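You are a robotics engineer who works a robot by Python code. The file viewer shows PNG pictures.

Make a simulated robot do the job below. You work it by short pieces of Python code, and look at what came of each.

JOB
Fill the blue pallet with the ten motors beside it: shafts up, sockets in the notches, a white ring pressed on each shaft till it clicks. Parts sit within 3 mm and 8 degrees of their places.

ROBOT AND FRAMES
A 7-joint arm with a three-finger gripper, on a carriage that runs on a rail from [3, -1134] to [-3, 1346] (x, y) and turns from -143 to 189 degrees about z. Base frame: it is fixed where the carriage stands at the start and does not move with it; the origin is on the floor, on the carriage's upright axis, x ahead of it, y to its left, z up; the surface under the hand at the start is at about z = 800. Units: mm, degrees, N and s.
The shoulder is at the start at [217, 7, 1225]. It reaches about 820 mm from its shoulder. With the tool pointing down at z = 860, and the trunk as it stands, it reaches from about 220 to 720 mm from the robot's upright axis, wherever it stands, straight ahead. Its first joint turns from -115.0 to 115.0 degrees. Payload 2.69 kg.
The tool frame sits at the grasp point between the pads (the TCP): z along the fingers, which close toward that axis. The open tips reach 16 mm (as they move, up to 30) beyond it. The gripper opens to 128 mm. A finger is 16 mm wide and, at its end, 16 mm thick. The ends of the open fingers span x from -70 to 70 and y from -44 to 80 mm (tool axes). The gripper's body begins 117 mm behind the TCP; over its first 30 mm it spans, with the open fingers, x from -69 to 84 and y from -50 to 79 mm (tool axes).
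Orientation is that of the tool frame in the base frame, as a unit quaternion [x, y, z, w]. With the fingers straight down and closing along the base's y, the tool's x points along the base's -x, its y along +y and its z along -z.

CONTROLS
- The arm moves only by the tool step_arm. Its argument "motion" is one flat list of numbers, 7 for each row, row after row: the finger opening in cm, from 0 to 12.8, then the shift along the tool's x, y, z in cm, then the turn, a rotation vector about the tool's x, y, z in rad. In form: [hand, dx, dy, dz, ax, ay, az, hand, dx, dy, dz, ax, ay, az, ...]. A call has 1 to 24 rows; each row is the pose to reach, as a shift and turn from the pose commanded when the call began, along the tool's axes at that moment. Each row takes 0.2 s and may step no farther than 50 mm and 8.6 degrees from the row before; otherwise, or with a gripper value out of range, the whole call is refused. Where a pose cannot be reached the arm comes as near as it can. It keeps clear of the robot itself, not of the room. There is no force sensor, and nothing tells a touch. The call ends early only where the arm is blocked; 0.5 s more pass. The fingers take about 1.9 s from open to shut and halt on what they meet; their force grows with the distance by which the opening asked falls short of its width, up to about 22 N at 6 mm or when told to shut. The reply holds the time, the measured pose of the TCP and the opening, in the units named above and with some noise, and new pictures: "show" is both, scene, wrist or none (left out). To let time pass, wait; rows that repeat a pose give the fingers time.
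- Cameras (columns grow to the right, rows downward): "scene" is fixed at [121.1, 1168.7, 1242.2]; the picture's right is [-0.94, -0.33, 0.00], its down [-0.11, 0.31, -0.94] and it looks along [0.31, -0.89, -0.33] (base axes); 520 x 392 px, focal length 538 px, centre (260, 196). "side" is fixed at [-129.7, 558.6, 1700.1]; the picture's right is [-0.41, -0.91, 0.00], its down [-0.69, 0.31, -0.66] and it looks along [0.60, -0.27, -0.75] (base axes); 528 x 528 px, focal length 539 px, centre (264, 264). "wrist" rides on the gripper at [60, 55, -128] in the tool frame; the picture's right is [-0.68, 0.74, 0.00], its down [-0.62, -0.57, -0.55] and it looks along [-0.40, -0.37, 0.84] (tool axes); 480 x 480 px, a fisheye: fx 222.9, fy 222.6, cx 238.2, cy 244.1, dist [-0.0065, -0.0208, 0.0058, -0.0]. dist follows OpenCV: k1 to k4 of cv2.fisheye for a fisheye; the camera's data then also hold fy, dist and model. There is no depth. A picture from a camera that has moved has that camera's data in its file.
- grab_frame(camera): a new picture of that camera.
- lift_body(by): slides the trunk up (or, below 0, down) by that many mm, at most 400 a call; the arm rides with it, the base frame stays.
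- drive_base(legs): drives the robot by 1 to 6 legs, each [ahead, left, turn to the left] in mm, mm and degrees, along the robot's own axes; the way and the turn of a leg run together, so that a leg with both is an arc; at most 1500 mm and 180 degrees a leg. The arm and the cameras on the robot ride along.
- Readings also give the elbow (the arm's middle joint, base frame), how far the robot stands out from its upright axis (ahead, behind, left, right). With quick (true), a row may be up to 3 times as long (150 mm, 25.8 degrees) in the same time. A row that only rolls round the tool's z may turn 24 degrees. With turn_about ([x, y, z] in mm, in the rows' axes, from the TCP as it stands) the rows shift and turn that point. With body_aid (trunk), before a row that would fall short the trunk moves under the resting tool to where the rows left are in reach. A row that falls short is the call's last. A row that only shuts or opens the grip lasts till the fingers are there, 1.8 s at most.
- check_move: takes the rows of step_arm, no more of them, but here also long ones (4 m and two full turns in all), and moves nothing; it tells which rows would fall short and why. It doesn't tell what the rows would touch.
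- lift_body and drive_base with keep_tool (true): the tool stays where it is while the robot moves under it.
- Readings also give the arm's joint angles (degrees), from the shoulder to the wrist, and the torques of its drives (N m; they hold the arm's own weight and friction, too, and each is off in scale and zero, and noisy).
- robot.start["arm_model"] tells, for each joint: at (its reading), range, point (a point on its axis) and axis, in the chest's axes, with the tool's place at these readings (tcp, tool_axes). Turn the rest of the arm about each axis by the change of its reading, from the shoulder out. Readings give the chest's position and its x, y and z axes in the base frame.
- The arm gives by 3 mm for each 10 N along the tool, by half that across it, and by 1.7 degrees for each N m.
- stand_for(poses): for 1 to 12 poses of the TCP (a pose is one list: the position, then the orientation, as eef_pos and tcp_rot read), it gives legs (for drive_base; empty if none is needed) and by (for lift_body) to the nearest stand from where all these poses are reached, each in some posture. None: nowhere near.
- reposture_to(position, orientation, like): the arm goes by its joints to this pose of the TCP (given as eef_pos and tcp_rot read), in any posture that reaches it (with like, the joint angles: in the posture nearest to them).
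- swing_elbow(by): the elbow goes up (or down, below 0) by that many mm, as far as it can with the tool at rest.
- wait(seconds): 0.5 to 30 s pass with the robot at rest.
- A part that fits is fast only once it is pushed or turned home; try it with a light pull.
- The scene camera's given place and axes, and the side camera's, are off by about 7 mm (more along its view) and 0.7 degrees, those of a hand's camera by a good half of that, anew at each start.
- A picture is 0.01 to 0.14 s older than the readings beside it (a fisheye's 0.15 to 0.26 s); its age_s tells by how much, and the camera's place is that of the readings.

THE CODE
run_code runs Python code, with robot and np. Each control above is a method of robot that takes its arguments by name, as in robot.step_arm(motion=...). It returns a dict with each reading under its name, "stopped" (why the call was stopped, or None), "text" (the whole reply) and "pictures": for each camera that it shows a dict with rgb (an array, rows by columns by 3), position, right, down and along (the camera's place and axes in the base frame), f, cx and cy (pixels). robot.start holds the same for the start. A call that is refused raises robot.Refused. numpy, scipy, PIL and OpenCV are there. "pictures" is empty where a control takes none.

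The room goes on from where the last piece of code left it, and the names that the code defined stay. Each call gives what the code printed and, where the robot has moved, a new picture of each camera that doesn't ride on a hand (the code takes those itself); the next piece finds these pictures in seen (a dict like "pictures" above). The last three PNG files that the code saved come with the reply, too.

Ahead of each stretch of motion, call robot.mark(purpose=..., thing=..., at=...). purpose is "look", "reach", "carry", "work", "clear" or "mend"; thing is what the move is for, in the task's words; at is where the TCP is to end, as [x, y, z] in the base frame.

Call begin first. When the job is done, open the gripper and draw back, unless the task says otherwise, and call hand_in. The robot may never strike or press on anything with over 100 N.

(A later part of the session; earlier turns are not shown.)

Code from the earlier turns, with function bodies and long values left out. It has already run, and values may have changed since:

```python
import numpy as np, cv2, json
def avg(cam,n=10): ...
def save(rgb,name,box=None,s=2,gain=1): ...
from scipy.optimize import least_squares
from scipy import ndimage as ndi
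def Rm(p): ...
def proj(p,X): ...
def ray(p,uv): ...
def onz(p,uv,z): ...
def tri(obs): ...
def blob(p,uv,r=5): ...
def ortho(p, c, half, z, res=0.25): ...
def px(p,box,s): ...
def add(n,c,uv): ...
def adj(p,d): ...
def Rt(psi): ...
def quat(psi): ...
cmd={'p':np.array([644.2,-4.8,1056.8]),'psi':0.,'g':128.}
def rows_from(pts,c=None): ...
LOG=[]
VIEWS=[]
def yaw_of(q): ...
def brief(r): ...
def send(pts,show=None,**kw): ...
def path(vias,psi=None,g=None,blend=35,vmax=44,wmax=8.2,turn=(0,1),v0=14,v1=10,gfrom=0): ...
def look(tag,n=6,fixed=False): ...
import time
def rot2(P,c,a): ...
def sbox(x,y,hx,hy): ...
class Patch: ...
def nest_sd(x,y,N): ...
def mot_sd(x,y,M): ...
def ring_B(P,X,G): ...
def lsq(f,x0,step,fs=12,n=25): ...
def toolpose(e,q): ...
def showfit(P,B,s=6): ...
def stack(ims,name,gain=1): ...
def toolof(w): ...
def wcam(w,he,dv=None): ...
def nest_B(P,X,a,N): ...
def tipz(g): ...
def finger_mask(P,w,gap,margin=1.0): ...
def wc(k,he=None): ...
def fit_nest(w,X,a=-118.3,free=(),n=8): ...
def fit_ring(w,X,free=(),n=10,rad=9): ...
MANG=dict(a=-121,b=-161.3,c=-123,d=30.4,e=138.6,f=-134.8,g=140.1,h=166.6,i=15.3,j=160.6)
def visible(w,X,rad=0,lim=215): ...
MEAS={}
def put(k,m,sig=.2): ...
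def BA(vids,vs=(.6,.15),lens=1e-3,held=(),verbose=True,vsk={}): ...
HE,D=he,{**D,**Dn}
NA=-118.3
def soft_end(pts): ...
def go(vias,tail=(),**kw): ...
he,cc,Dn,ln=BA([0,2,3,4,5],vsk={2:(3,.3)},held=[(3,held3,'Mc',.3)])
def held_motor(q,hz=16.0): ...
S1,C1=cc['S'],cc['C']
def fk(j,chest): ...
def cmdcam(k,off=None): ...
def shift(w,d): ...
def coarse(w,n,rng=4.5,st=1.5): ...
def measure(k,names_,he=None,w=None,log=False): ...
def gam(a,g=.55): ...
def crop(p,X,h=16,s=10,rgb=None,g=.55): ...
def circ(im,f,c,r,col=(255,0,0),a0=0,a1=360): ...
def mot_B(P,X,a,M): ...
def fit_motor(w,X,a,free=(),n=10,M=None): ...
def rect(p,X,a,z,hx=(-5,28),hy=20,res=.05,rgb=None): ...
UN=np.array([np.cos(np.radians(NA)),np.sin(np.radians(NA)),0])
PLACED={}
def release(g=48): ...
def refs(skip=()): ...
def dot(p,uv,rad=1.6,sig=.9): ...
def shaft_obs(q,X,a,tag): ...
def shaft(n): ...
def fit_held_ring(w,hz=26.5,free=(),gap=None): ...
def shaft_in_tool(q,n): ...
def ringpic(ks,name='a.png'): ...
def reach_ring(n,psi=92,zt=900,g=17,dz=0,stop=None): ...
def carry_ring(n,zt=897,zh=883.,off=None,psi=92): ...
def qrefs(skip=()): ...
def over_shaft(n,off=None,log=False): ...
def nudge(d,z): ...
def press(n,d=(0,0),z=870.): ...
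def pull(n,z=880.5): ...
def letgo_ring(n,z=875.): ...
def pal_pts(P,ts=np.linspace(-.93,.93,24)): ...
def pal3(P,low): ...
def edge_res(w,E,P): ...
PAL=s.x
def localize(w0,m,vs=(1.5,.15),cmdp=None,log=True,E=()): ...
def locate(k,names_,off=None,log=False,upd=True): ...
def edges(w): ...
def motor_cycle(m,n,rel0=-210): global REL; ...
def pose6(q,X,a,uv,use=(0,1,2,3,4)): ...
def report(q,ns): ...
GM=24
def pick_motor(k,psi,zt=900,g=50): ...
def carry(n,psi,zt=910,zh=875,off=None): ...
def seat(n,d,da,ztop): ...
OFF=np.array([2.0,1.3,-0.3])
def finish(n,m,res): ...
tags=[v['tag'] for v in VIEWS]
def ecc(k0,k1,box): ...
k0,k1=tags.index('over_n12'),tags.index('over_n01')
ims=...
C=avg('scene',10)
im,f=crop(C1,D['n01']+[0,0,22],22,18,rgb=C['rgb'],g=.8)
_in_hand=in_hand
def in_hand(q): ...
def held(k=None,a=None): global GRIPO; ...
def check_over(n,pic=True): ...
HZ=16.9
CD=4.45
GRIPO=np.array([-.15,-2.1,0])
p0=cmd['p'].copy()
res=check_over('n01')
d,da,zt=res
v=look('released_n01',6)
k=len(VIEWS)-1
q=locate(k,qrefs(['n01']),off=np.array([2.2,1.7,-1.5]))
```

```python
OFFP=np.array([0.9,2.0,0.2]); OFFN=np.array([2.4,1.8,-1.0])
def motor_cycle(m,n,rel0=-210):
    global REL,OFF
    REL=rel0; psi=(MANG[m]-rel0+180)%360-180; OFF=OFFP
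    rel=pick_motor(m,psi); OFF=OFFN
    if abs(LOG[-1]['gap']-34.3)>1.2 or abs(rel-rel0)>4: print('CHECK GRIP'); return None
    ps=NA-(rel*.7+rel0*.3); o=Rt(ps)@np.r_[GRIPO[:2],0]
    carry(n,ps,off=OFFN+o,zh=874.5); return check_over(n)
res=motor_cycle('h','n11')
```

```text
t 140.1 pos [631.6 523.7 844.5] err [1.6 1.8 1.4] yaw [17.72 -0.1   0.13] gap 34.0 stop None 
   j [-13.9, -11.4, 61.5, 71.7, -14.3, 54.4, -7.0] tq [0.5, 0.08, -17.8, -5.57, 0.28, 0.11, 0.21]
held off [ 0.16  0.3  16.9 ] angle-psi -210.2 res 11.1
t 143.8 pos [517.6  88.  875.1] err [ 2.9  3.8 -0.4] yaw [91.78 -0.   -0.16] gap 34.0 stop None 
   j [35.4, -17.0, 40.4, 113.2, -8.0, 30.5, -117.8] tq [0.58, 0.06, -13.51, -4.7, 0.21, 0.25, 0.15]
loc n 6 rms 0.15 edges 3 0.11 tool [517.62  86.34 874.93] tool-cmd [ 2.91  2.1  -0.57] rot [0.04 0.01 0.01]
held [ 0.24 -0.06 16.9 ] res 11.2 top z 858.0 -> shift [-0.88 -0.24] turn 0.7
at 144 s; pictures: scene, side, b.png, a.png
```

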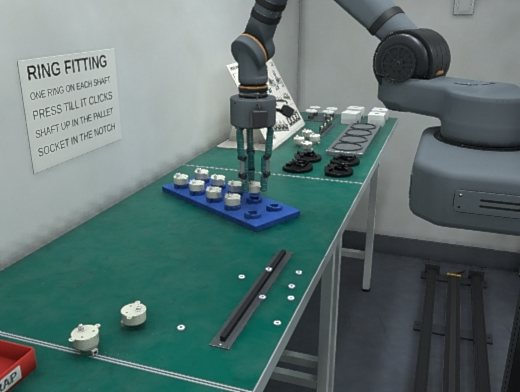

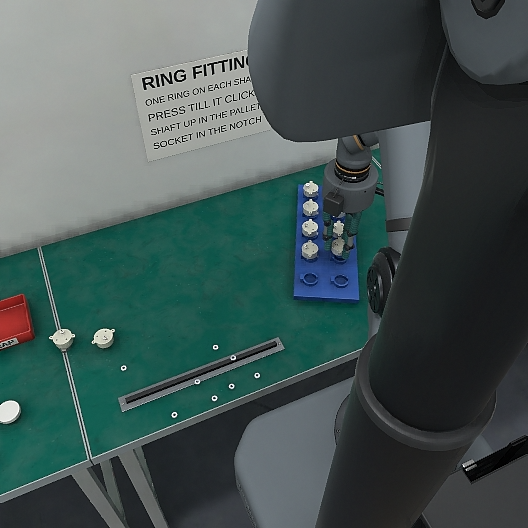

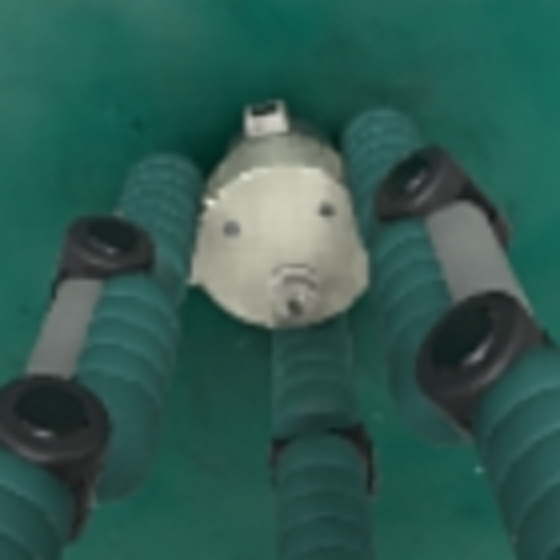

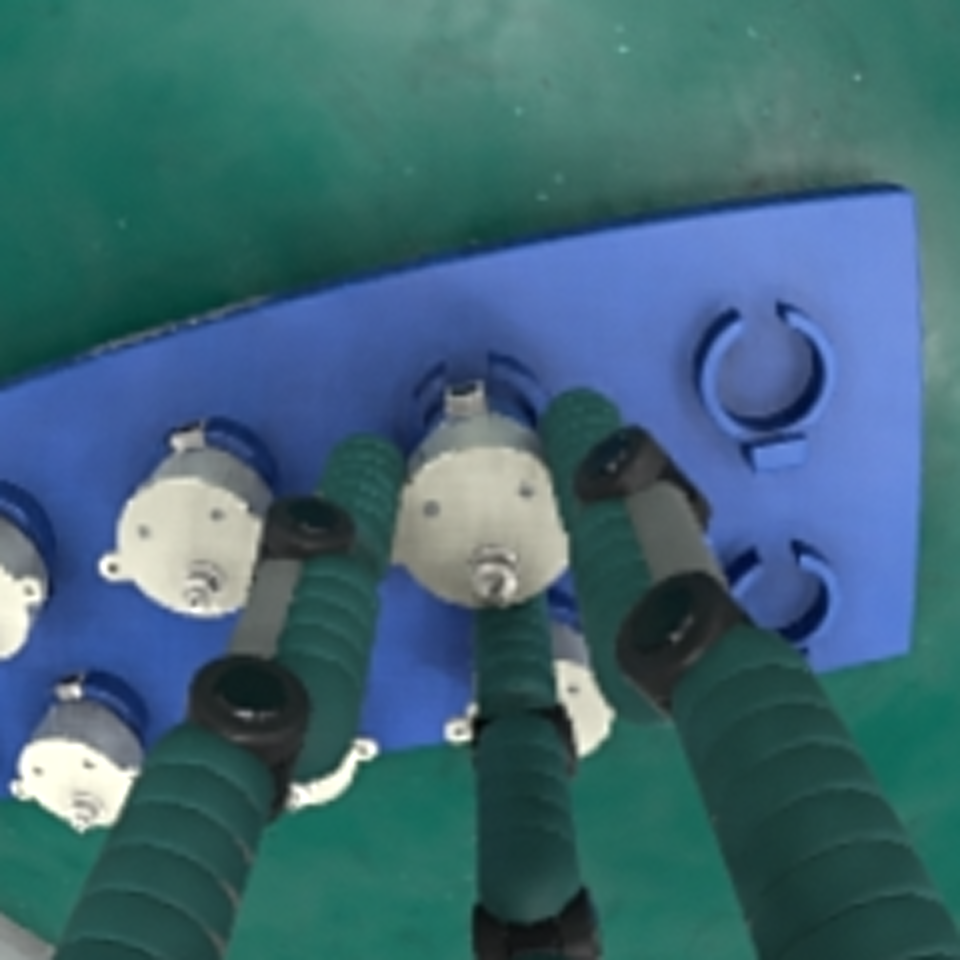

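```python
NEAR_OK=True
good=[(kk,VIEWS[kk]['q_']) for kk in range(len(VIEWS)) if 'q_' in VIEWS[kk] and VIEWS[kk]['q_']['rms']<.22 and sum(n[0]=='n' for n in MEAS[kk])>=3]
EE=[(kk,w,edges(w)) for kk,w in good]; print('near pts',sum(e[0]>=60 for kk,w,E in EE for e in E))
s=least_squares(lambda P:np.r_[np.concatenate([edge_res(w,E,P) for kk,w,E in EE])/.15,(P[5:]-[813.6,799.2])/1],PAL,loss='cauchy'); print(PAL,s.x); PAL=s.x
d,da,zt=res
if finish('n11','h',(d*.85,da,zt)):
    OFFN=np.array([2.7,2.0,-0.8]); res=motor_cycle('i','n00',-90)
```

```text
near pts 103
[586.57  77.39 -28.17 175.3   67.35 813.39 799.2 ] [586.91  77.21 -28.17 174.91  67.35 813.41 799.2 ]
t 145.2 pos [517.   86.7 860.4] err [3.  2.7 1.2] yaw [92.75 -0.08 -0.08] gap 34.0 stop None 
   j [35.6, -17.1, 42.9, 113.1, -7.1, 27.7, -118.3] tq [0.89, -0.11, -11.15, -3.67, 0.4, 0.07, 0.18]
loc n 6 rms 0.15 edges 14 0.15 tool [517.07  85.42 859.55] tool-cmd [3.12 1.39 0.38] rot [0.06 0.06 0.26]
motor top z 842.6 along 3.98 across 0.54 angle -117.9
t 146.0 pos [516.6  85.1 859.1] err [ 2.6  1.1 -0.1] yaw [92.75 -0.08 -0.08] gap 46.4 stop None 
   j [35.7, -17.2, 43.2, 113.2, -6.9, 27.3, -118.2] tq [0.52, -0.06, -14.1, -3.97, 0.2, 0.08, 0.21]
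t 150.3 pos [515.5 597.8 843.7] err [0.4 1.6 0.6] yaw [105.69  -0.21   0.27] gap 34.8 stop None 
   j [-12.8, -29.3, 52.7, 93.5, -9.9, 38.8, -73.7] tq [0.72, 0.11, -15.9, -5.04, 0.24, 0.16, 0.2]
held off [-1.06  0.65 16.9 ] angle-psi -90.3 res 10.9
t 155.0 pos [484.9 172.7 875.4] err [0.  1.5 0.1] yaw [-27.77  -0.28  -0.3 ] gap 34.8 stop None 
   j [15.9, -1.3, 34.0, 131.0, -4.8, 17.0, 9.4] tq [0.54, -0.11, -11.68, -3.54, 0.23, 0.17, 0.18]
loc n 0 rms 0 edges 1 0.0 tool [486.96 171.88 875.75] tool-cmd [2.07 0.63 0.45] rot [-0.03  0.02  0.01]
held [-1.87  0.7  16.9 ] res 12.6 top z 858.9 -> shift [-0.09  1.72] turn 0.4
at 155 s; pictures: scene, side, c.png, b.png, a.png
```

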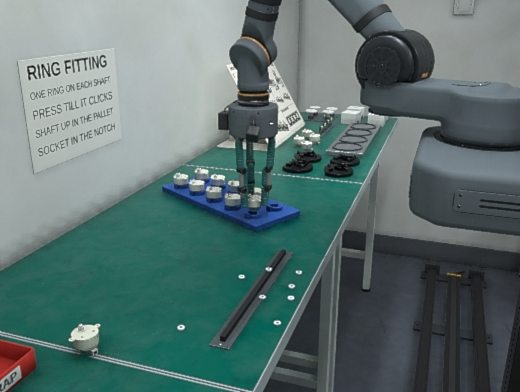

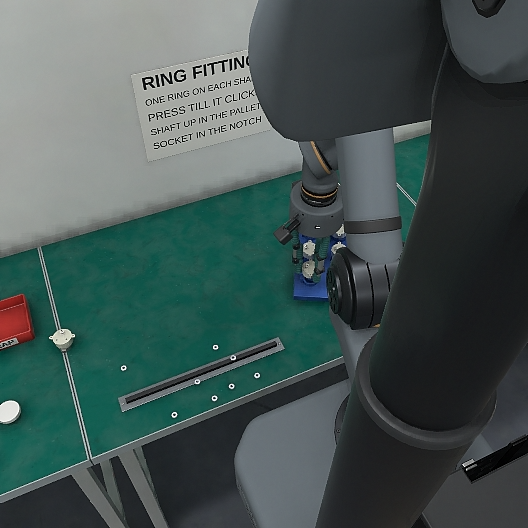

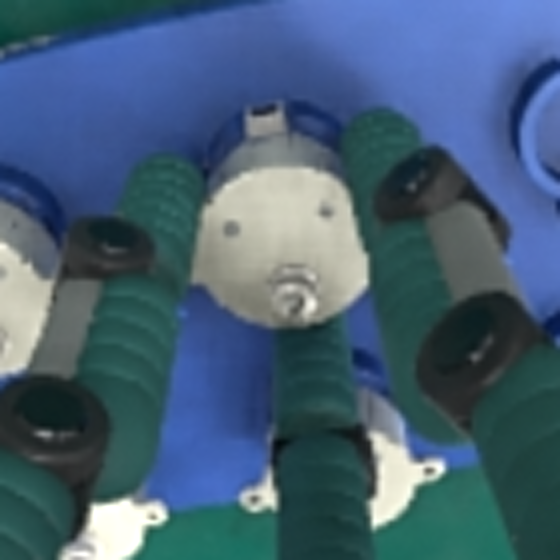

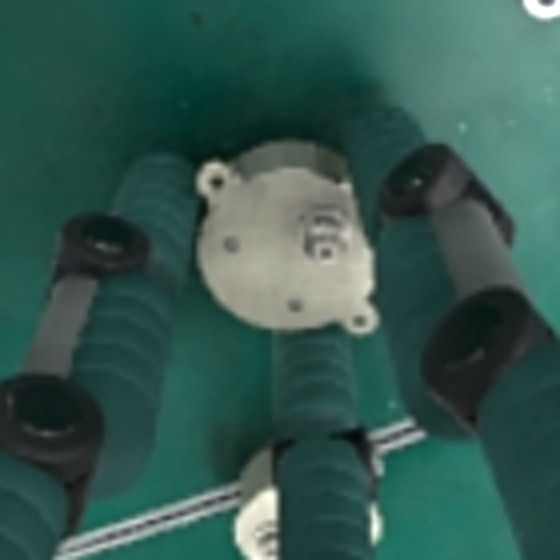

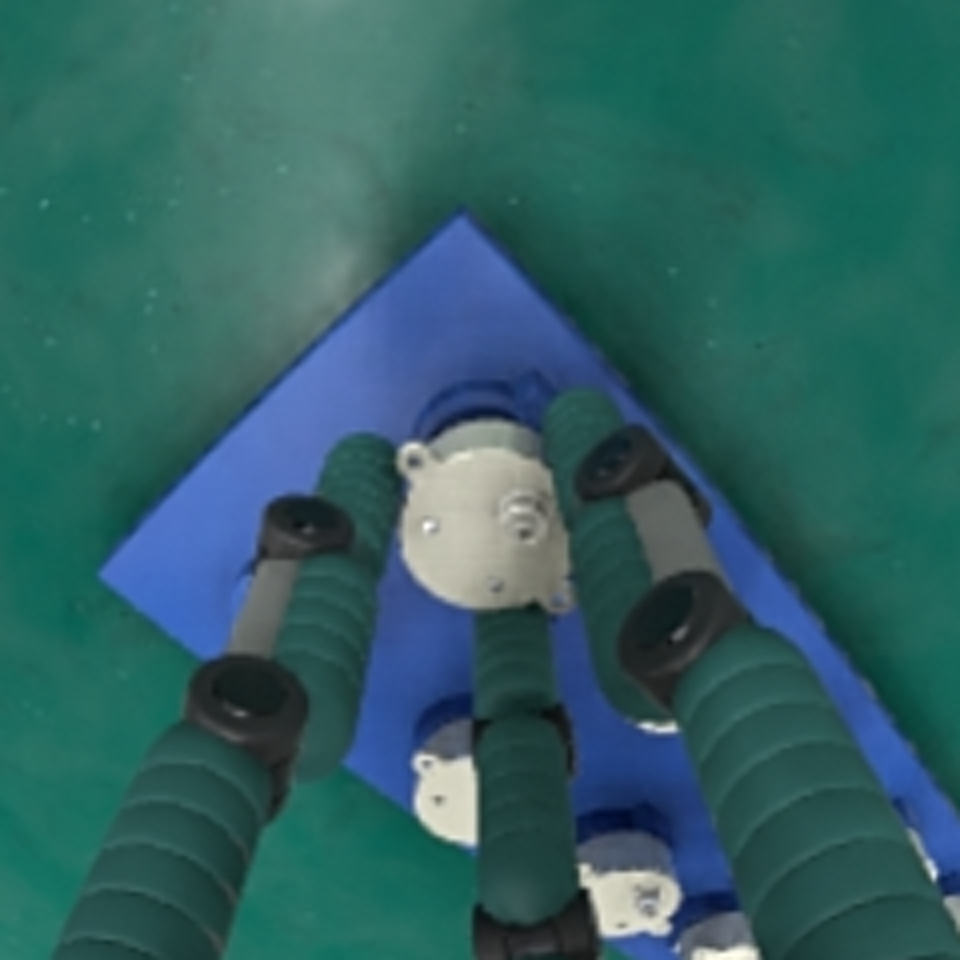

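```python
def edges(w):
    X,Nn=pal_pts(PAL); X3=pal3(PAL,np.zeros(72,bool)); img=np.asarray(w['rgb'],np.float32); dist=((w['position'][:2]-X)*Nn).sum(1)
    ch=img[...,2]-img[...,1]; out=[]
    for i in range(len(X)):
        if not visible(w,X3[i],5,205) or np.linalg.norm(X3[i]-w['position'])>330: continue
        if any(np.linalg.norm((w['position']+(X3[i]-w['position'])*(z-w['position'][2])/(X3[i,2]-w['position'][2])-D['Q'+m])[:2])<30 for m in PLACED for z in (828,842)): continue
        p0=proj(w,X3[i]); t=proj(w,X3[i]+np.r_[-Nn[i,1],Nn[i,0],0])-p0; t/=np.linalg.norm(t); n=np.array([t[1],-t[0]]); n*=np.sign(n@(proj(w,X3[i]+np.r_[Nn[i],0])-p0))
        s=np.linspace(-4,4,33); G=p0+s[:,None,None]*n+np.linspace(-2,2,5)[None,:,None]*t; f=lambda a:ndi.map_coordinates(a,[G[...,1],G[...,0]],order=1).mean(1)
        pc=f(ch); pr=f(img[...,2]) if dist[i]>-4 else pc
        if pc[:4].mean()<15 or pr[:4].mean()-pr.min()<25 or (dist[i]<=-4 and (pc[-4:].mean()>0 or pr.min()<pr[-4:].mean()-8)): continue
        g=-np.gradient(pr); j=np.argmax(g[4:-4])+4; wgt=np.clip(g[max(j-4,0):j+5],0,None); c=(wgt*s[max(j-4,0):j+5]).sum()/wgt.sum()
        out.append((i,False,p0+(c+(EB if dist[i]>-4 else 0))*n,n,dist[i]))
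    return out
EB=0
for kk,w in good:
    E=edges(w); e=edge_res(w,E,PAL); m=np.array([x[4]>-4 for x in E])
    if m.sum()>3: print(kk,m.sum(),np.median(e[m]).round(2),e[m].std().round(2),end=' | ')
print()
k=len(VIEWS)-1; w0=cmdcam(k,np.array([1.5,1.2,-.5])); q=w0
for i in range(3): q=localize(w0,{},cmdp=VIEWS[k]['cmd'],E=edges(q))
m={}
for n in ('Qn12','Qn11'):
    x,s,im=fit_motor(q,D[n],MANG[n[1:]]); print(n,x[:2]-D[n][:2],s); m[n]=(proj(q,[x[0],x[1],842]),x,s)
q=localize(w0,m,cmdp=VIEWS[k]['cmd'],E=edges(q)); VIEWS[k]['q_']=q
e,R=q['tool']; im,f=crop(q,e-[0,0,35],36,13,g=.7); circ(im,f,D['n00'],16.2,(0,255,0)); circ(im,f,D['n00'],13.2,(255,255,0)); circ(im,f,D['n00']-[0,0,8],16.2,(255,0,0)); save(im,'a.png',None,1)
ims=[cv2.resize(np.asarray(VIEWS[kk]['w']['rgb'][198:262,210:274],np.float32),None,fx=11,fy=11,interpolation=cv2.INTER_CUBIC)*g for kk,g in ((k-1,1.3),(k,1.2))]
stack([np.concatenate(ims,1)],'b.png')
```

```text
11 17 0.72 0.23 | 12 16 0.6 0.15 | 13 12 0.27 0.1 | 14 12 0.22 0.11 | 15 12 0.21 0.11 | 29 17 0.45 0.15 | 30 17 0.45 0.16 | 31 17 0.54 0.18 | 32 17 0.47 0.13 | 46 24 0.27 0.61 | 47 24 0.17 0.7 | 
loc n 0 rms 0 edges 20 0.24 tool [486.52 170.82 874.34] tool-cmd [ 1.62 -0.42 -0.96] rot [-0.04 -0.01  0.26]
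loc n 0 rms 0 edges 20 0.25 tool [486.5  170.81 874.4 ] tool-cmd [ 1.61 -0.43 -0.9 ] rot [-0.04 -0.01  0.29]
loc n 0 rms 0 edges 20 0.23 tool [486.49 170.86 874.51] tool-cmd [ 1.6  -0.38 -0.79] rot [-0.04 -0.01  0.29]
Qn12 [-0.95 -0.81] 10.338715866935104
Qn11 [-0.52 -0.89] 7.971674528404769
loc n 2 rms 0.49 edges 20 0.24 tool [486.59 170.86 874.27] tool-cmd [ 1.69 -0.39 -1.03] rot [-0.06  0.04  0.32]
at 155 s; pictures: a.png, b.png
```

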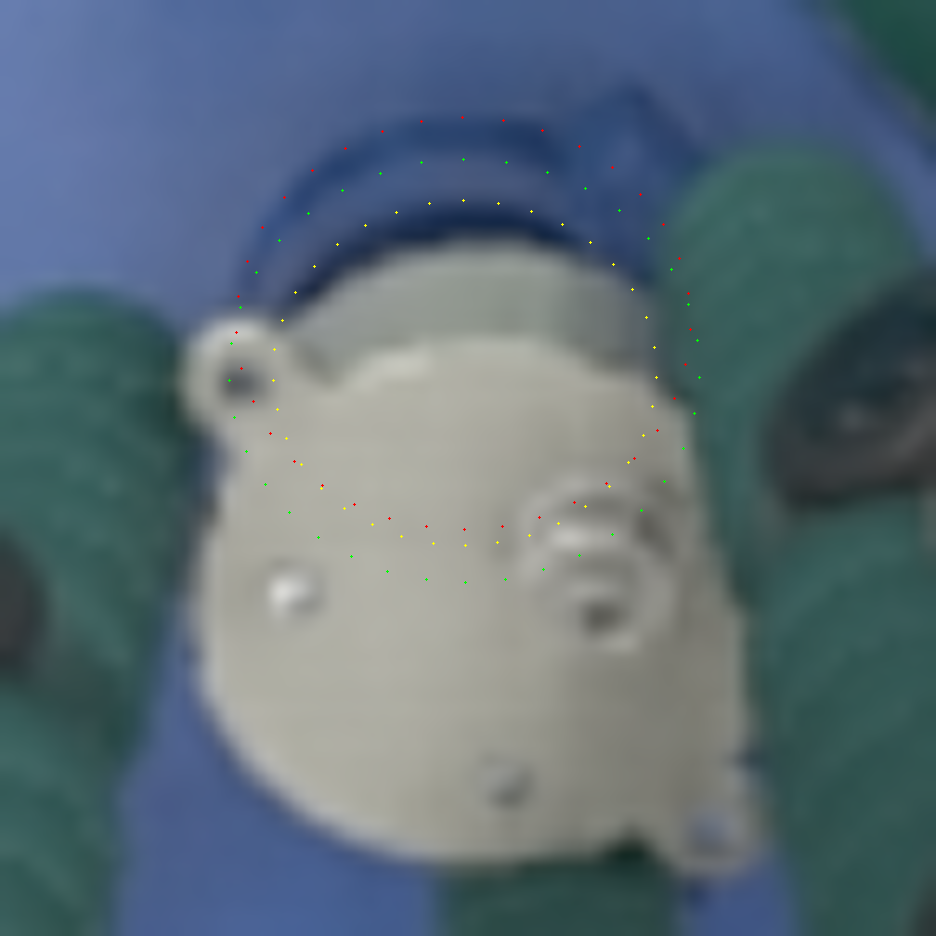

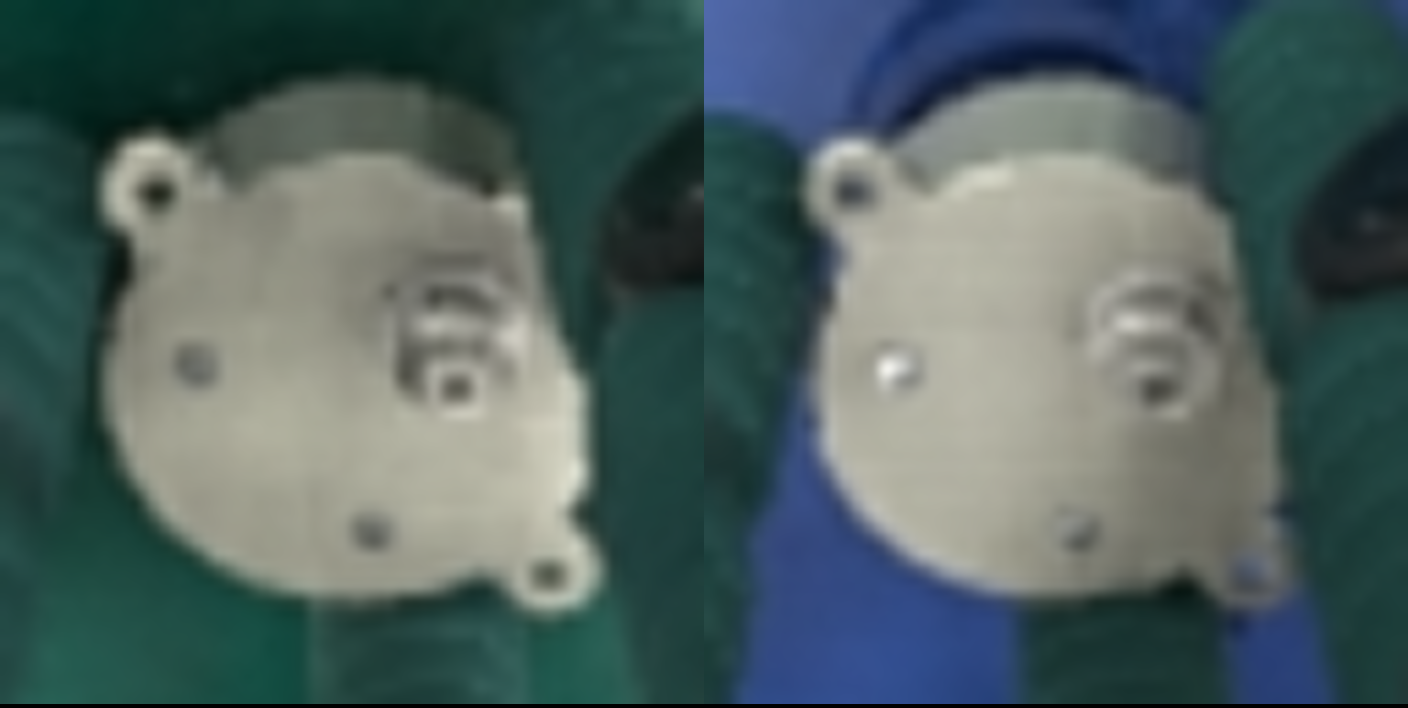

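```python
EB=.45
def over_side(n,off):
    k=len(VIEWS)-1; w0=cmdcam(k,off); q=w0
    for i in range(2): q=localize(w0,{},log=False,E=edges(q))
    m={}
    for nn in ('Qn12','Qn11'):
        x,s,im=fit_motor(q,D[nn],MANG[nn[1:]]); m[nn]=(proj(q,[x[0],x[1],842]),x,s)
    q=localize(w0,m,cmdp=VIEWS[k]['cmd'],E=edges(q)); VIEWS[k]['q_']=q; e,R=q['tool']
    x,can=pose6(q,e+R[:,2]*HZ,NA,[px(p,(210,198),11) for p in ((151,190),(548,573),(196,367),(372,532),(454,386))])
    d=(D[n]-4.3*UN-x[:3])[:2]; print('shift',d,'by can',(D[n]-can)[:2]); return d,NA-x[5],x[2]
d,da,zt=over_side('n00',np.array([1.5,.5,-.5]))
p0=cmd['p'].copy()
r=send([(p0[0]+d[0],p0[1]+d[1],z,cmd['psi']+da,GM) for z in (p0[2]-1.5,p0[2]-5,p0[2]-5.7,p0[2]-5.7,p0[2]-5.7)])
v=look('near_n00',6); d,da,zt=over_side('n00',np.array([1.5,.3,-.8]))
q=VIEWS[-1]['q_']; e,R=q['tool']; im,f=crop(q,e-[0,0,35],36,13,g=.7); circ(im,f,D['n00'],16.2,(0,255,0)); circ(im,f,D['n00']-[0,0,8],16.2,(255,0,0)); save(im,'a.png',None,1)
```

```text
loc n 2 rms 0.63 edges 21 0.35 tool [486.75 170.17 873.61] tool-cmd [ 1.86 -1.07 -1.69] rot [-0.06  0.02  0.24]
top [487.73 169.82 856.09] yaw -118.5 tilt [ 0.14 -0.22] can [485.66 166.24 828.68] res 0.11
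shift [1.04 3.36] by can [1.07 3.16]
t 156.1 pos [487.3 175.2 869.9] err [1.4 0.6 0.3] yaw [-27.66  -0.05   0.22] gap 34.8 stop None 
   j [15.9, -1.6, 35.2, 130.4, -3.3, 16.6, 8.4] tq [0.31, 0.0, -11.85, -3.37, 0.17, 0.05, 0.26]
loc n 2 rms 0.15 edges 15 0.12 tool [488.35 174.6  868.17] tool-cmd [ 2.42 -0.01 -1.43] rot [-0.01  0.06  0.48]
top [489.32 174.28 850.65] yaw -118.1 tilt [ 0.18 -0.27] can [487.25 170.7  823.24] res 0.11
shift [-0.55 -1.09] by can [-0.52 -1.3 ]
at 156 s; pictures: scene, side, a.png
```

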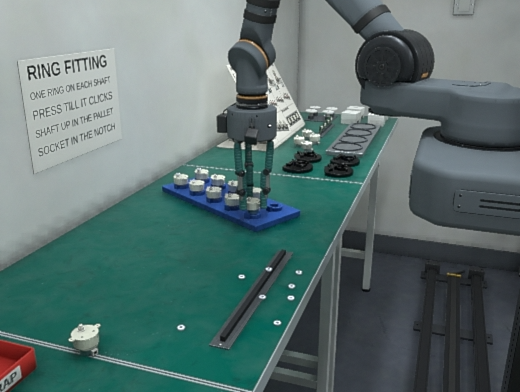

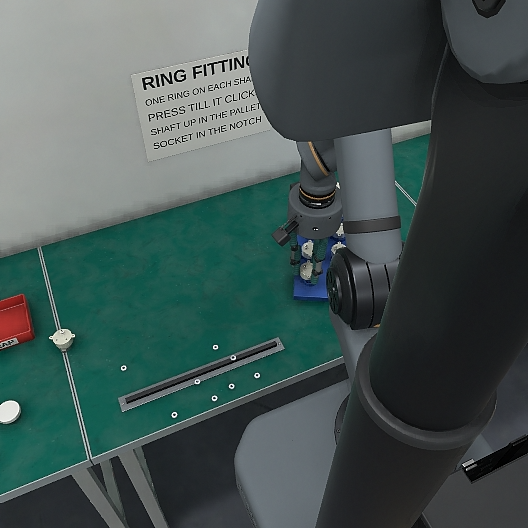

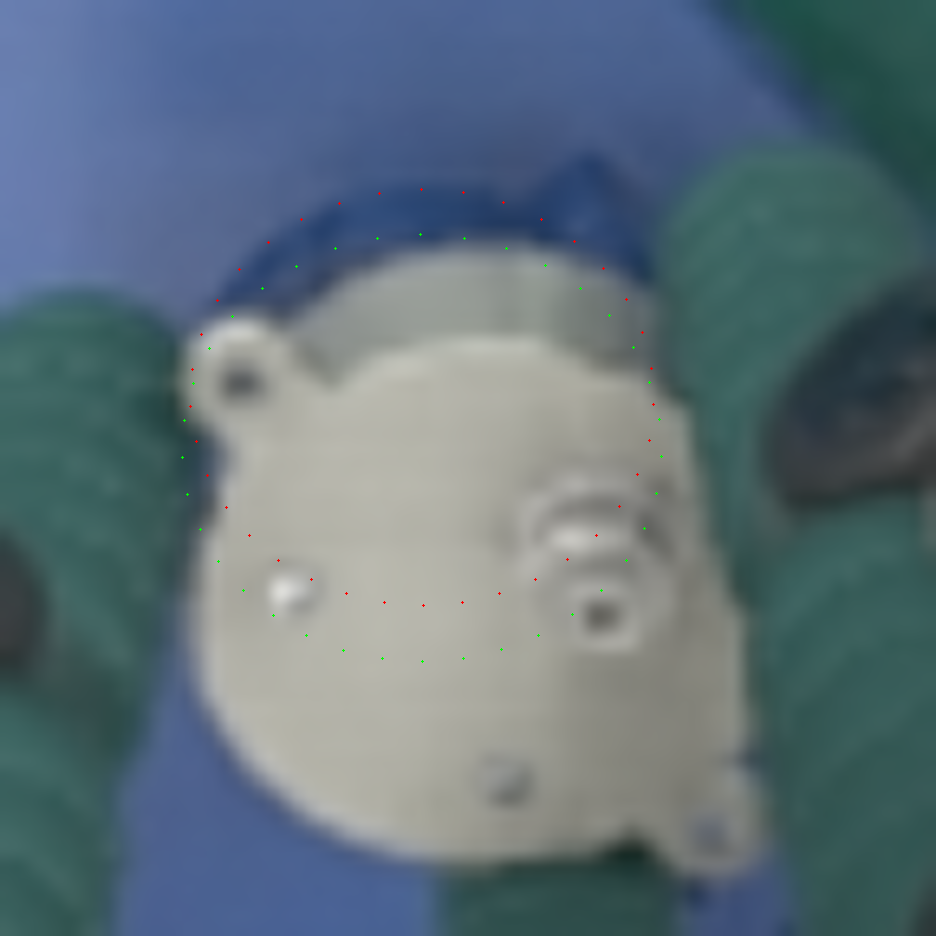

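```python
p0=cmd['p'].copy(); x,y=p0[0]-.45,p0[1]-1.1
r=send([(x,y,z,cmd['psi']-.2,GM) for z in (869.3,868,865,862.3,861,860.7,860.7)])
v=look('in_n00',6); d,da,zt=over_side('n00',np.array([2.2,0,LOG[-1]['e'][2]-861.7]))
save(v['w']['rgb'],'c.png',(170,170,310,310),4,1.3)
if zt<843.3:
    PLACED['n00']='i'; D['Qn00']=np.r_[(D['n00']-4.3*UN)[:2]-d,842.]; MANG['n00']=NA-da; release(46)
    OFFN=np.array([2.8,1.6,-0.8]); res=motor_cycle('j','n10')
```

```text
t 157.6 pos [488.4 174.9 860.3] err [ 2.9  1.4 -0.4] yaw [-27.66  -0.14   0.08] gap 34.8 stop None 
   j [15.7, -1.3, 37.1, 130.5, -3.4, 14.2, 9.5] tq [-0.18, -0.77, -10.99, -2.67, 0.53, 0.45, 0.18]
loc n 2 rms 0.15 edges 15 0.14 tool [488.24 173.29 858.79] tool-cmd [ 2.75 -0.21 -1.91] rot [-0.    0.05  0.67]
top [489.2  172.97 841.27] yaw -118.1 tilt [ 0.17 -0.27] can [487.15 169.4  813.85] res 0.11
shift [-0.43  0.21] by can [-0.41  0.  ]
t 158.4 pos [488.  174.  860.2] err [ 2.5  0.5 -0.5] yaw [-28.13  -0.14   0.08] gap 46.1 stop None 
   j [15.5, -1.2, 37.1, 130.6, -3.2, 14.0, 10.0] tq [1.18, -0.13, -11.51, -3.47, 0.37, 0.23, 0.2]
t 162.7 pos [545.4 667.7 845.2] err [-0.8 -0.3  2.1] yaw [12.17 -0.13 -0.1 ] gap 33.9 stop None 
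   j [-28.0, -13.4, 61.7, 71.2, -14.7, 54.9, 14.7] tq [0.73, 0.0, -17.32, -6.07, 0.26, 0.12, 0.22]
held off [ 0.23  0.54 16.9 ] angle-psi -213.0 res 12.6
t 166.8 pos [458.2 116.3 873.8] err [ 1.8  0.6 -1.5] yaw [94.05 -0.23  0.25] gap 33.9 stop None 
   j [39.3, -24.5, 34.2, 130.6, -3.4, 17.4, -114.1] tq [0.99, 0.12, -11.78, -3.75, 0.25, 0.22, 0.21]
loc n 5 rms 0.21 edges 24 0.78 tool [457.84 117.05 873.94] tool-cmd [ 1.45  1.37 -1.36] rot [0.11 0.01 0.49]
held [ 0.18 -0.03 16.9 ] res 12.3 top z 857.0 -> shift [0.79 0.1 ] turn 1.2
at 167 s; pictures: scene, side, c.png, b.png, a.png
```

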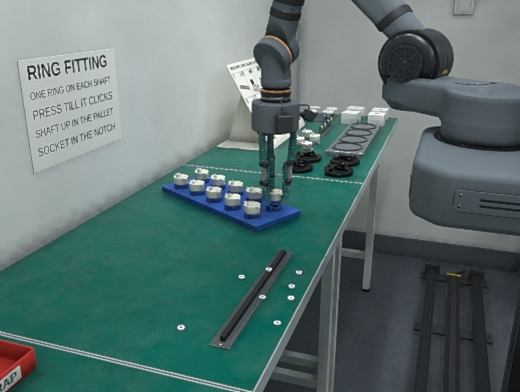

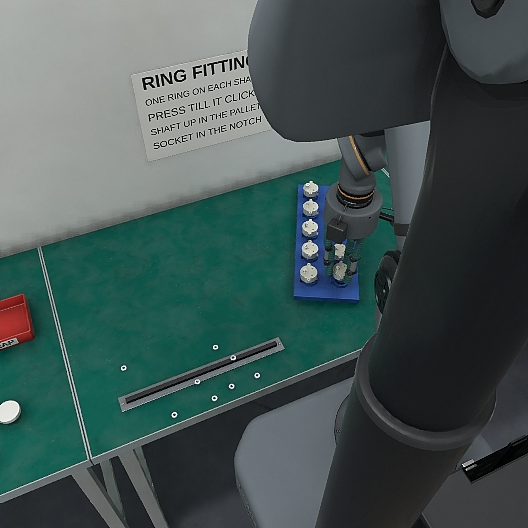

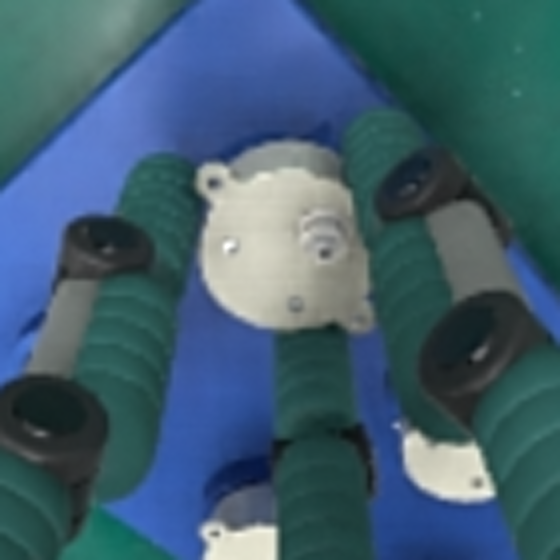

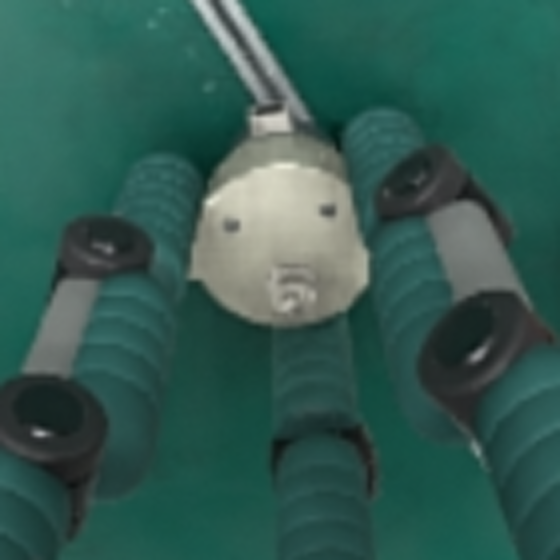

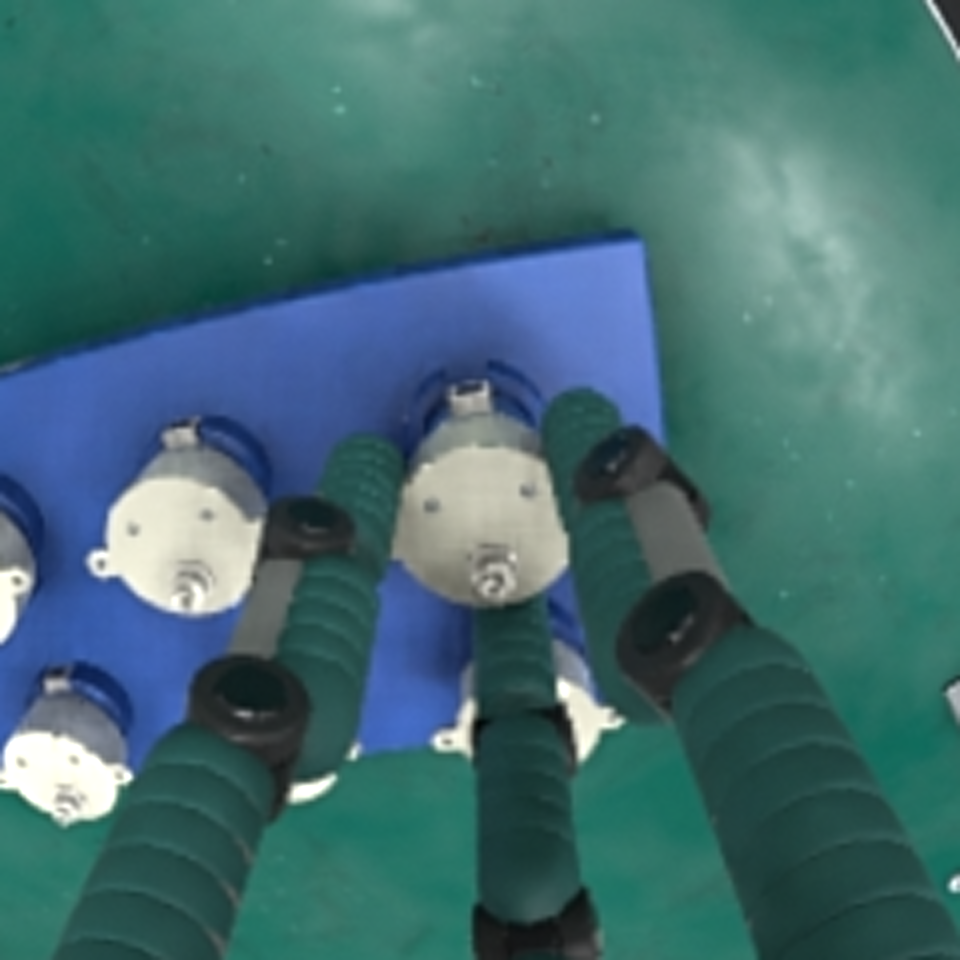

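```python
q=VIEWS[-1]['q_']; e,R=q['tool']; E=edges(q); print([(x[0],round(float(r_),1)) for x,r_ in zip(E,edge_res(q,E,PAL))])
ims=[]
for kk,n in (([v['tag'] for v in VIEWS].index('over_n11'),'n11'),(len(VIEWS)-1,'n10')):
    qq=VIEWS[kk]['q_']; im,f=crop(qq,qq['tool'][0]-[0,0,48],26,13,g=.7); circ(im,f,D[n],16.2,(0,255,0)); circ(im,f,D[n],13.2,(255,255,0)); circ(im,f,D[n]-[0,0,8],16.2,(255,0,0)); ims.append(im)
stack([np.concatenate(ims,1)],'a.png')
```

```text
[(5, 0.4), (24, 0.2), (25, 0.1), (26, 0.0), (27, 0.0), (28, 0.1), (29, 0.0), (30, 0.0), (31, -0.3), (32, -0.0), (33, -0.2), (34, -2.9), (35, 0.5), (36, -2.5), (37, 0.1), (38, -0.0), (39, 0.0), (40, 0.0), (41, 0.0), (42, -0.2), (43, -0.0), (44, -0.2), (60, 0.2), (61, -0.0)]
at 167 s; pictures: a.png
```

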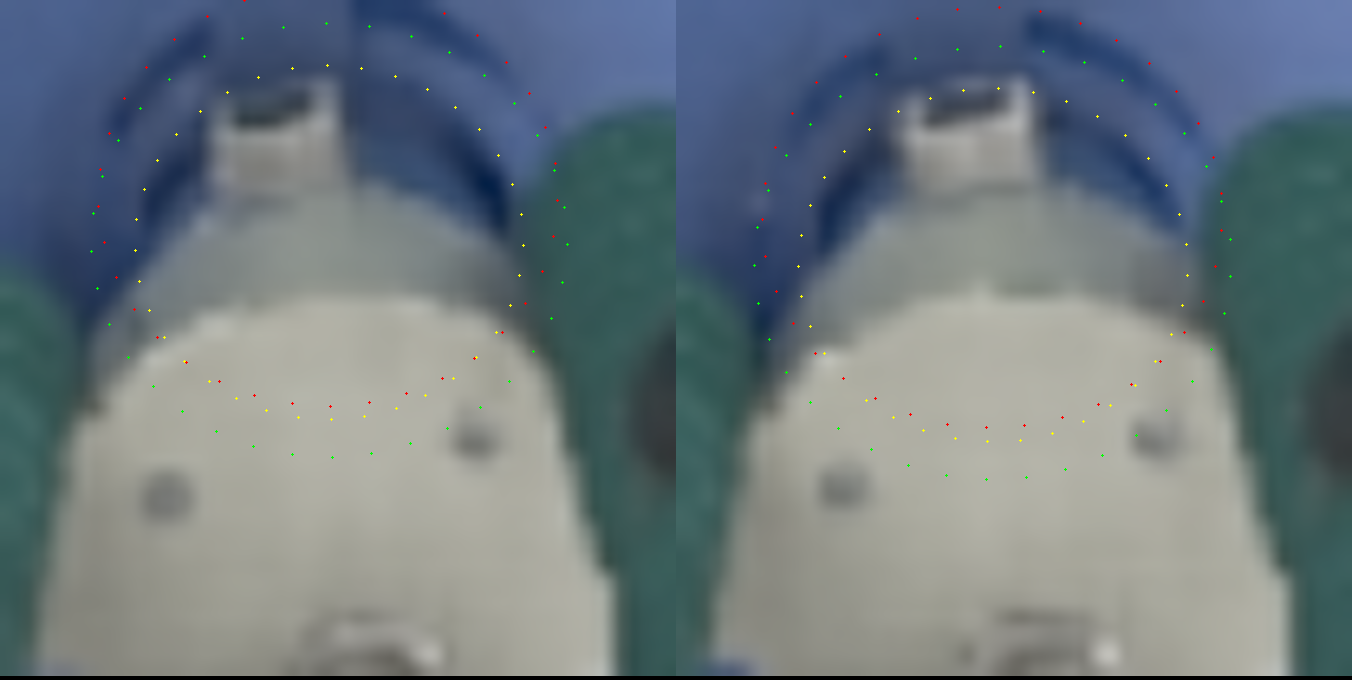

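```python
d,da,zt=res; OFF=np.array([1.5,1.4,-1.2])
ok=finish('n10','j',(d*.9,da*.7,zt))
for n in ('r0','r1','r2','r4','r6','r7','r8','r9'):
    X=D[n]; print(n,X,robot.check_move(motion=rows_from([(*cmd['p'][:2],900,92,17),(X[0],X[1],890,92,17),(X[0],X[1],826,92,17)]))['text'])
```

```text
t 168.1 pos [458.4 116.8 860.7] err [1.3 1.  0.7] yaw [94.87 -0.24  0.09] gap 33.9 stop None 
   j [39.3, -24.7, 37.1, 130.4, -2.8, 14.2, -113.7] tq [0.38, 0.24, -10.8, -2.94, 0.22, 0.09, 0.23]
loc n 6 rms 0.19 edges 24 0.61 tool [459.25 117.09 860.22] tool-cmd [2.15 1.32 0.27] rot [ 0.07 -0.04  0.31]
motor top z 843.3 along 4.6 across 0.47 angle -118.4
t 168.9 pos [458.5 116.1 859.7] err [ 1.4  0.3 -0.3] yaw [94.78 -0.32  0.18] gap 46.5 stop None 
   j [39.3, -24.7, 37.3, 130.4, -2.7, 14.0, -113.7] tq [0.78, 0.17, -11.45, -3.67, 0.29, 0.07, 0.2]
r0 [449.29 581.15 800.94] every row is in reach
r1 [422.29 407.49 800.95] every row is in reach
r2 [379.85 386.93 812.6 ] every row is in reach
r4 [364.43 464.76 804.09] every row is in reach
r6 [333.31 358.47 800.94] every row is in reach
r7 [331.56 410.31 800.95] every row is in reach
r8 [322.09 447.19 800.95] every row is in reach
r9 [321.05 522.91 800.95] every row is in reach
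at 169 s; pictures: scene, side, c.png
```

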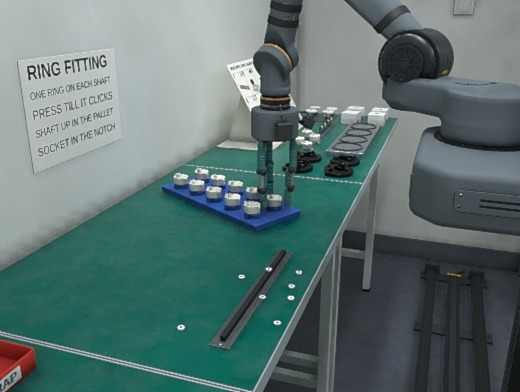

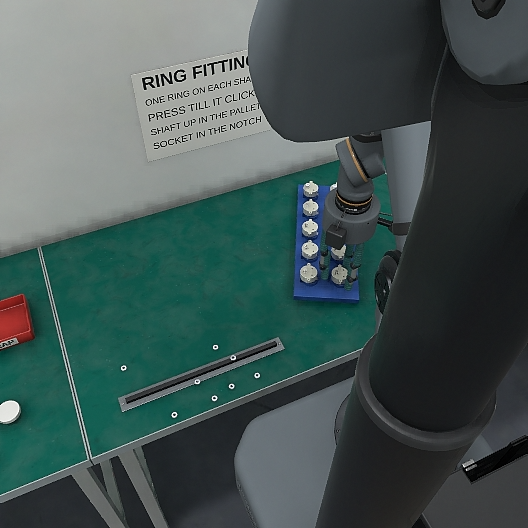

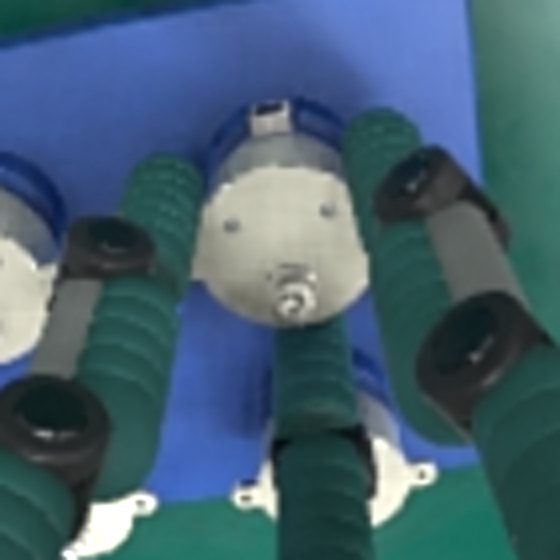

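```python
tags=[v['tag'] for v in VIEWS]
def topview(p,xr,yr,z,res=.1,g=.8,step=10):
    xs=np.arange(xr[1],xr[0],-res); ys=np.arange(yr[1],yr[0],-res); X=np.stack([*np.meshgrid(xs,ys,indexing='ij'),np.full((len(xs),len(ys)),float(z))],-1)
    uv=proj(p,X).astype(np.float32); im=np.ascontiguousarray(gam(cv2.remap(np.asarray(p['rgb'],np.float32),uv[...,0],uv[...,1],cv2.INTER_CUBIC),g))
    for x in range(int(np.ceil(xr[0]/step))*step,int(xr[1]),step):
        r_=int((xr[1]-x)/res); im[r_,::6]=(255,0,0); cv2.putText(im,str(x),(2,r_-2),0,.45,(255,255,0),1)
    for y in range(int(np.ceil(yr[0]/step))*step,int(yr[1]),step):
        c_=int((yr[1]-y)/res); im[::6,c_]=(255,0,0); cv2.putText(im,str(y),(c_+2,12),0,.45,(255,255,0),1)
    return im
ims=[topview(cc[4],(350,410),(280,490),802.3,.16),topview(cc[3],(350,410),(280,490),802.3,.16),topview(cc[4],(350,410),(280,490),810.8,.16)]
stack(ims,'a.png')
```

```text
Traceback (most recent call last):
  File "code80", line 11, in <module>
    ims=[topview(cc[4],(350,410),(280,490),802.3,.16),topview(cc[3],(350,410),(280,490),802.3,.16),topview(cc[4],(350,410),(280,490),810.8,.16)]
         ~~~~~~~^^^^^^^^^^^^^^^^^^^^^^^^^^^^^^^^^^^^^
  File "code80", line 7, in topview
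    r_=int((xr[1]-x)/res); im[r_,::6]=(255,0,0); cv2.putText(im,str(x),(2,r_-2),0,.45,(255,255,0),1)
                           ~~^^^^^^^^
IndexError: index 375 is out of bounds for axis 0 with size 375
at 169 s; pictures: none, as the robot has not moved
```

```python
ims=[topview(cc[4],(352,408),(282,488),802.3,.16),topview(cc[3],(352,408),(282,488),802.3,.16),topview(cc[4],(352,408),(282,488),810.8,.16)]
stack(ims,'a.png')
```

```text
at 169 s; pictures: a.png
```

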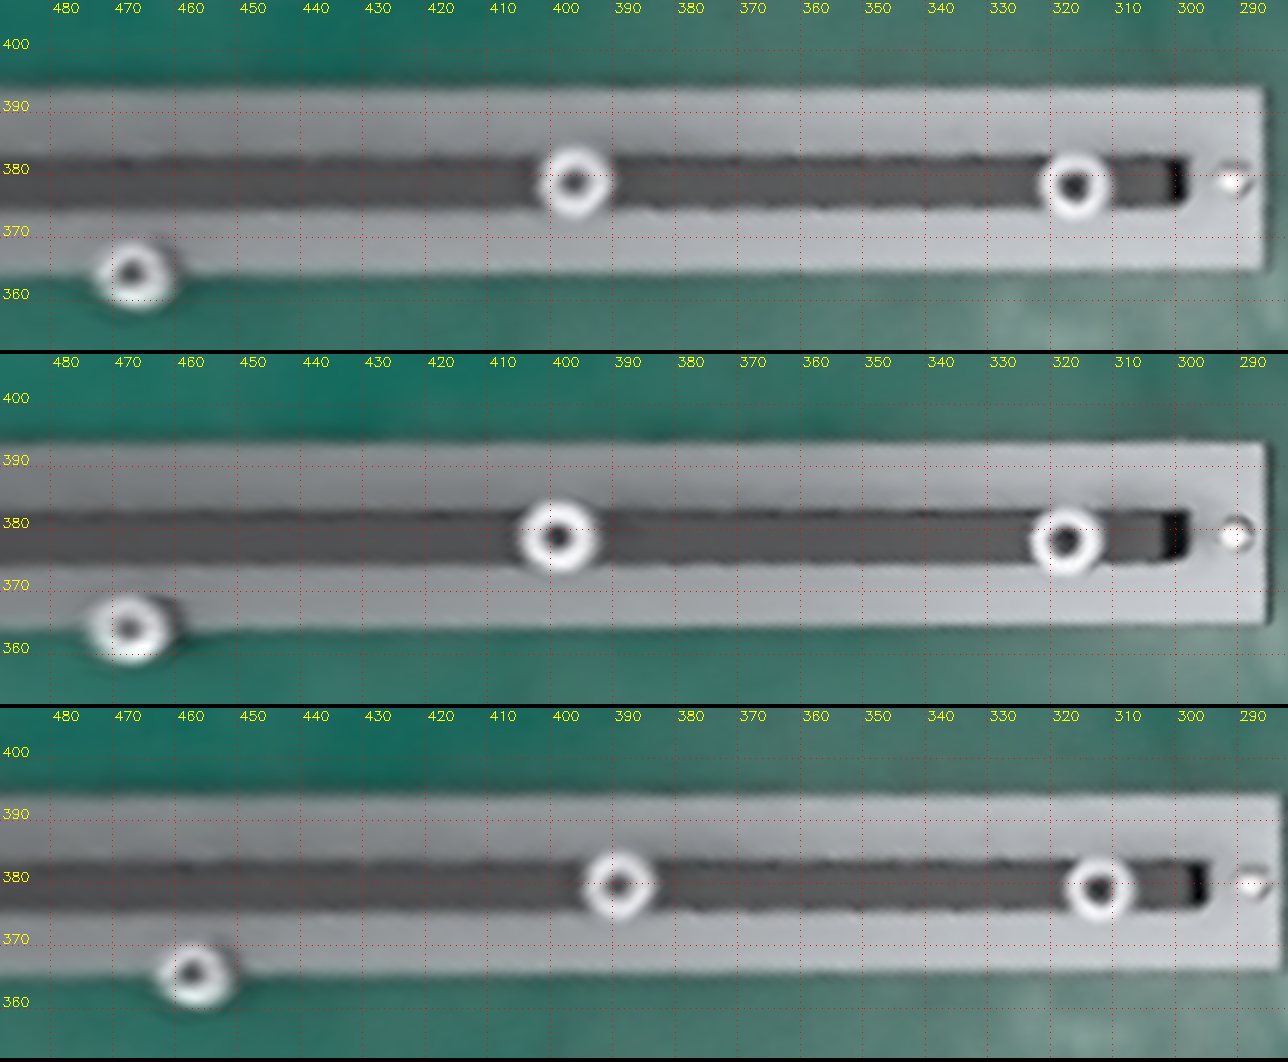

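```python
OFFR=np.array([1.2,1.3,0.]); OFFN=np.array([2.2,1.7,-1.0])
def reach_ring(n,psi=92,zt=900,g=17.5,dz=0):
    X=D[n]; zc=826.3+(X[2]-D['r5'][2])+dz; T=np.array([X[0]-OFFR[0],X[1]-OFFR[1],zc]); p0=cmd['p']
    robot.mark(purpose='reach',thing='white ring',at=[float(X[0]),float(X[1]),float(zc+1.5)])
    vias=([(p0[0],p0[1],zt+4)] if p0[2]<zt-5 else [])+[(T[0],T[1],zt-15),T]
    L=np.linalg.norm(np.diff(np.array([p0]+vias),axis=0),axis=1); a=(L[0]*.8/L.sum() if len(vias)==3 else 0); b=1-L[-1]*.8/L.sum()
    return go(vias,psi=psi,g=g,turn=(a,b),blend=22,v1=1.5,gfrom=45 if cmd['g']>30 else 0,tail=[(*T,psi,g)])
def see_ring(n,zc=None):
    v=look('at_'+n,6); k=len(VIEWS)-1; zt=828.3+(D[n][2]-D['r5'][2])
    q=cmdcam(k,np.array([OFFR[0],OFFR[1],zt-cmd['p'][2]])); dd=coarse(q,n,3,1); x,s,im=fit_ring(q,D[n]+[*dd,0],rad=7); d=x[:2]-q['tool'][0][:2]
    print(n,'ring from the axis',d,'res',round(s,1)); save(v['w']['rgb'],'c.png',(205,190,275,260),7,1.8); return d
def grip_ring(n,d):
    T=cmd['p'].copy(); pts=[]
    if np.linalg.norm(d)>1.0: T[:2]+=d*.85; pts=[(*T,cmd['psi'],cmd['g'])]
    r=send(pts+[(*T,cmd['psi'],3)]); v=look('grip_'+n,8); return r['finger_gap']
r=reach_ring('r1'); d=see_ring('r1')
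```

```text
t 171.8 pos [421.7 407.7 828.6] err [0.6 1.5 2.3] yaw [92.43 -0.08  0.08] gap 17.1 stop None 
   j [19.8, -58.8, 43.4, 132.0, -1.7, 5.3, -54.3] tq [0.2, 0.88, -8.8, -2.45, 0.24, 0.13, 0.17]
r1 ring from the axis [ 0.57 -1.02] res 9.6
at 172 s; pictures: scene, side, c.png
```

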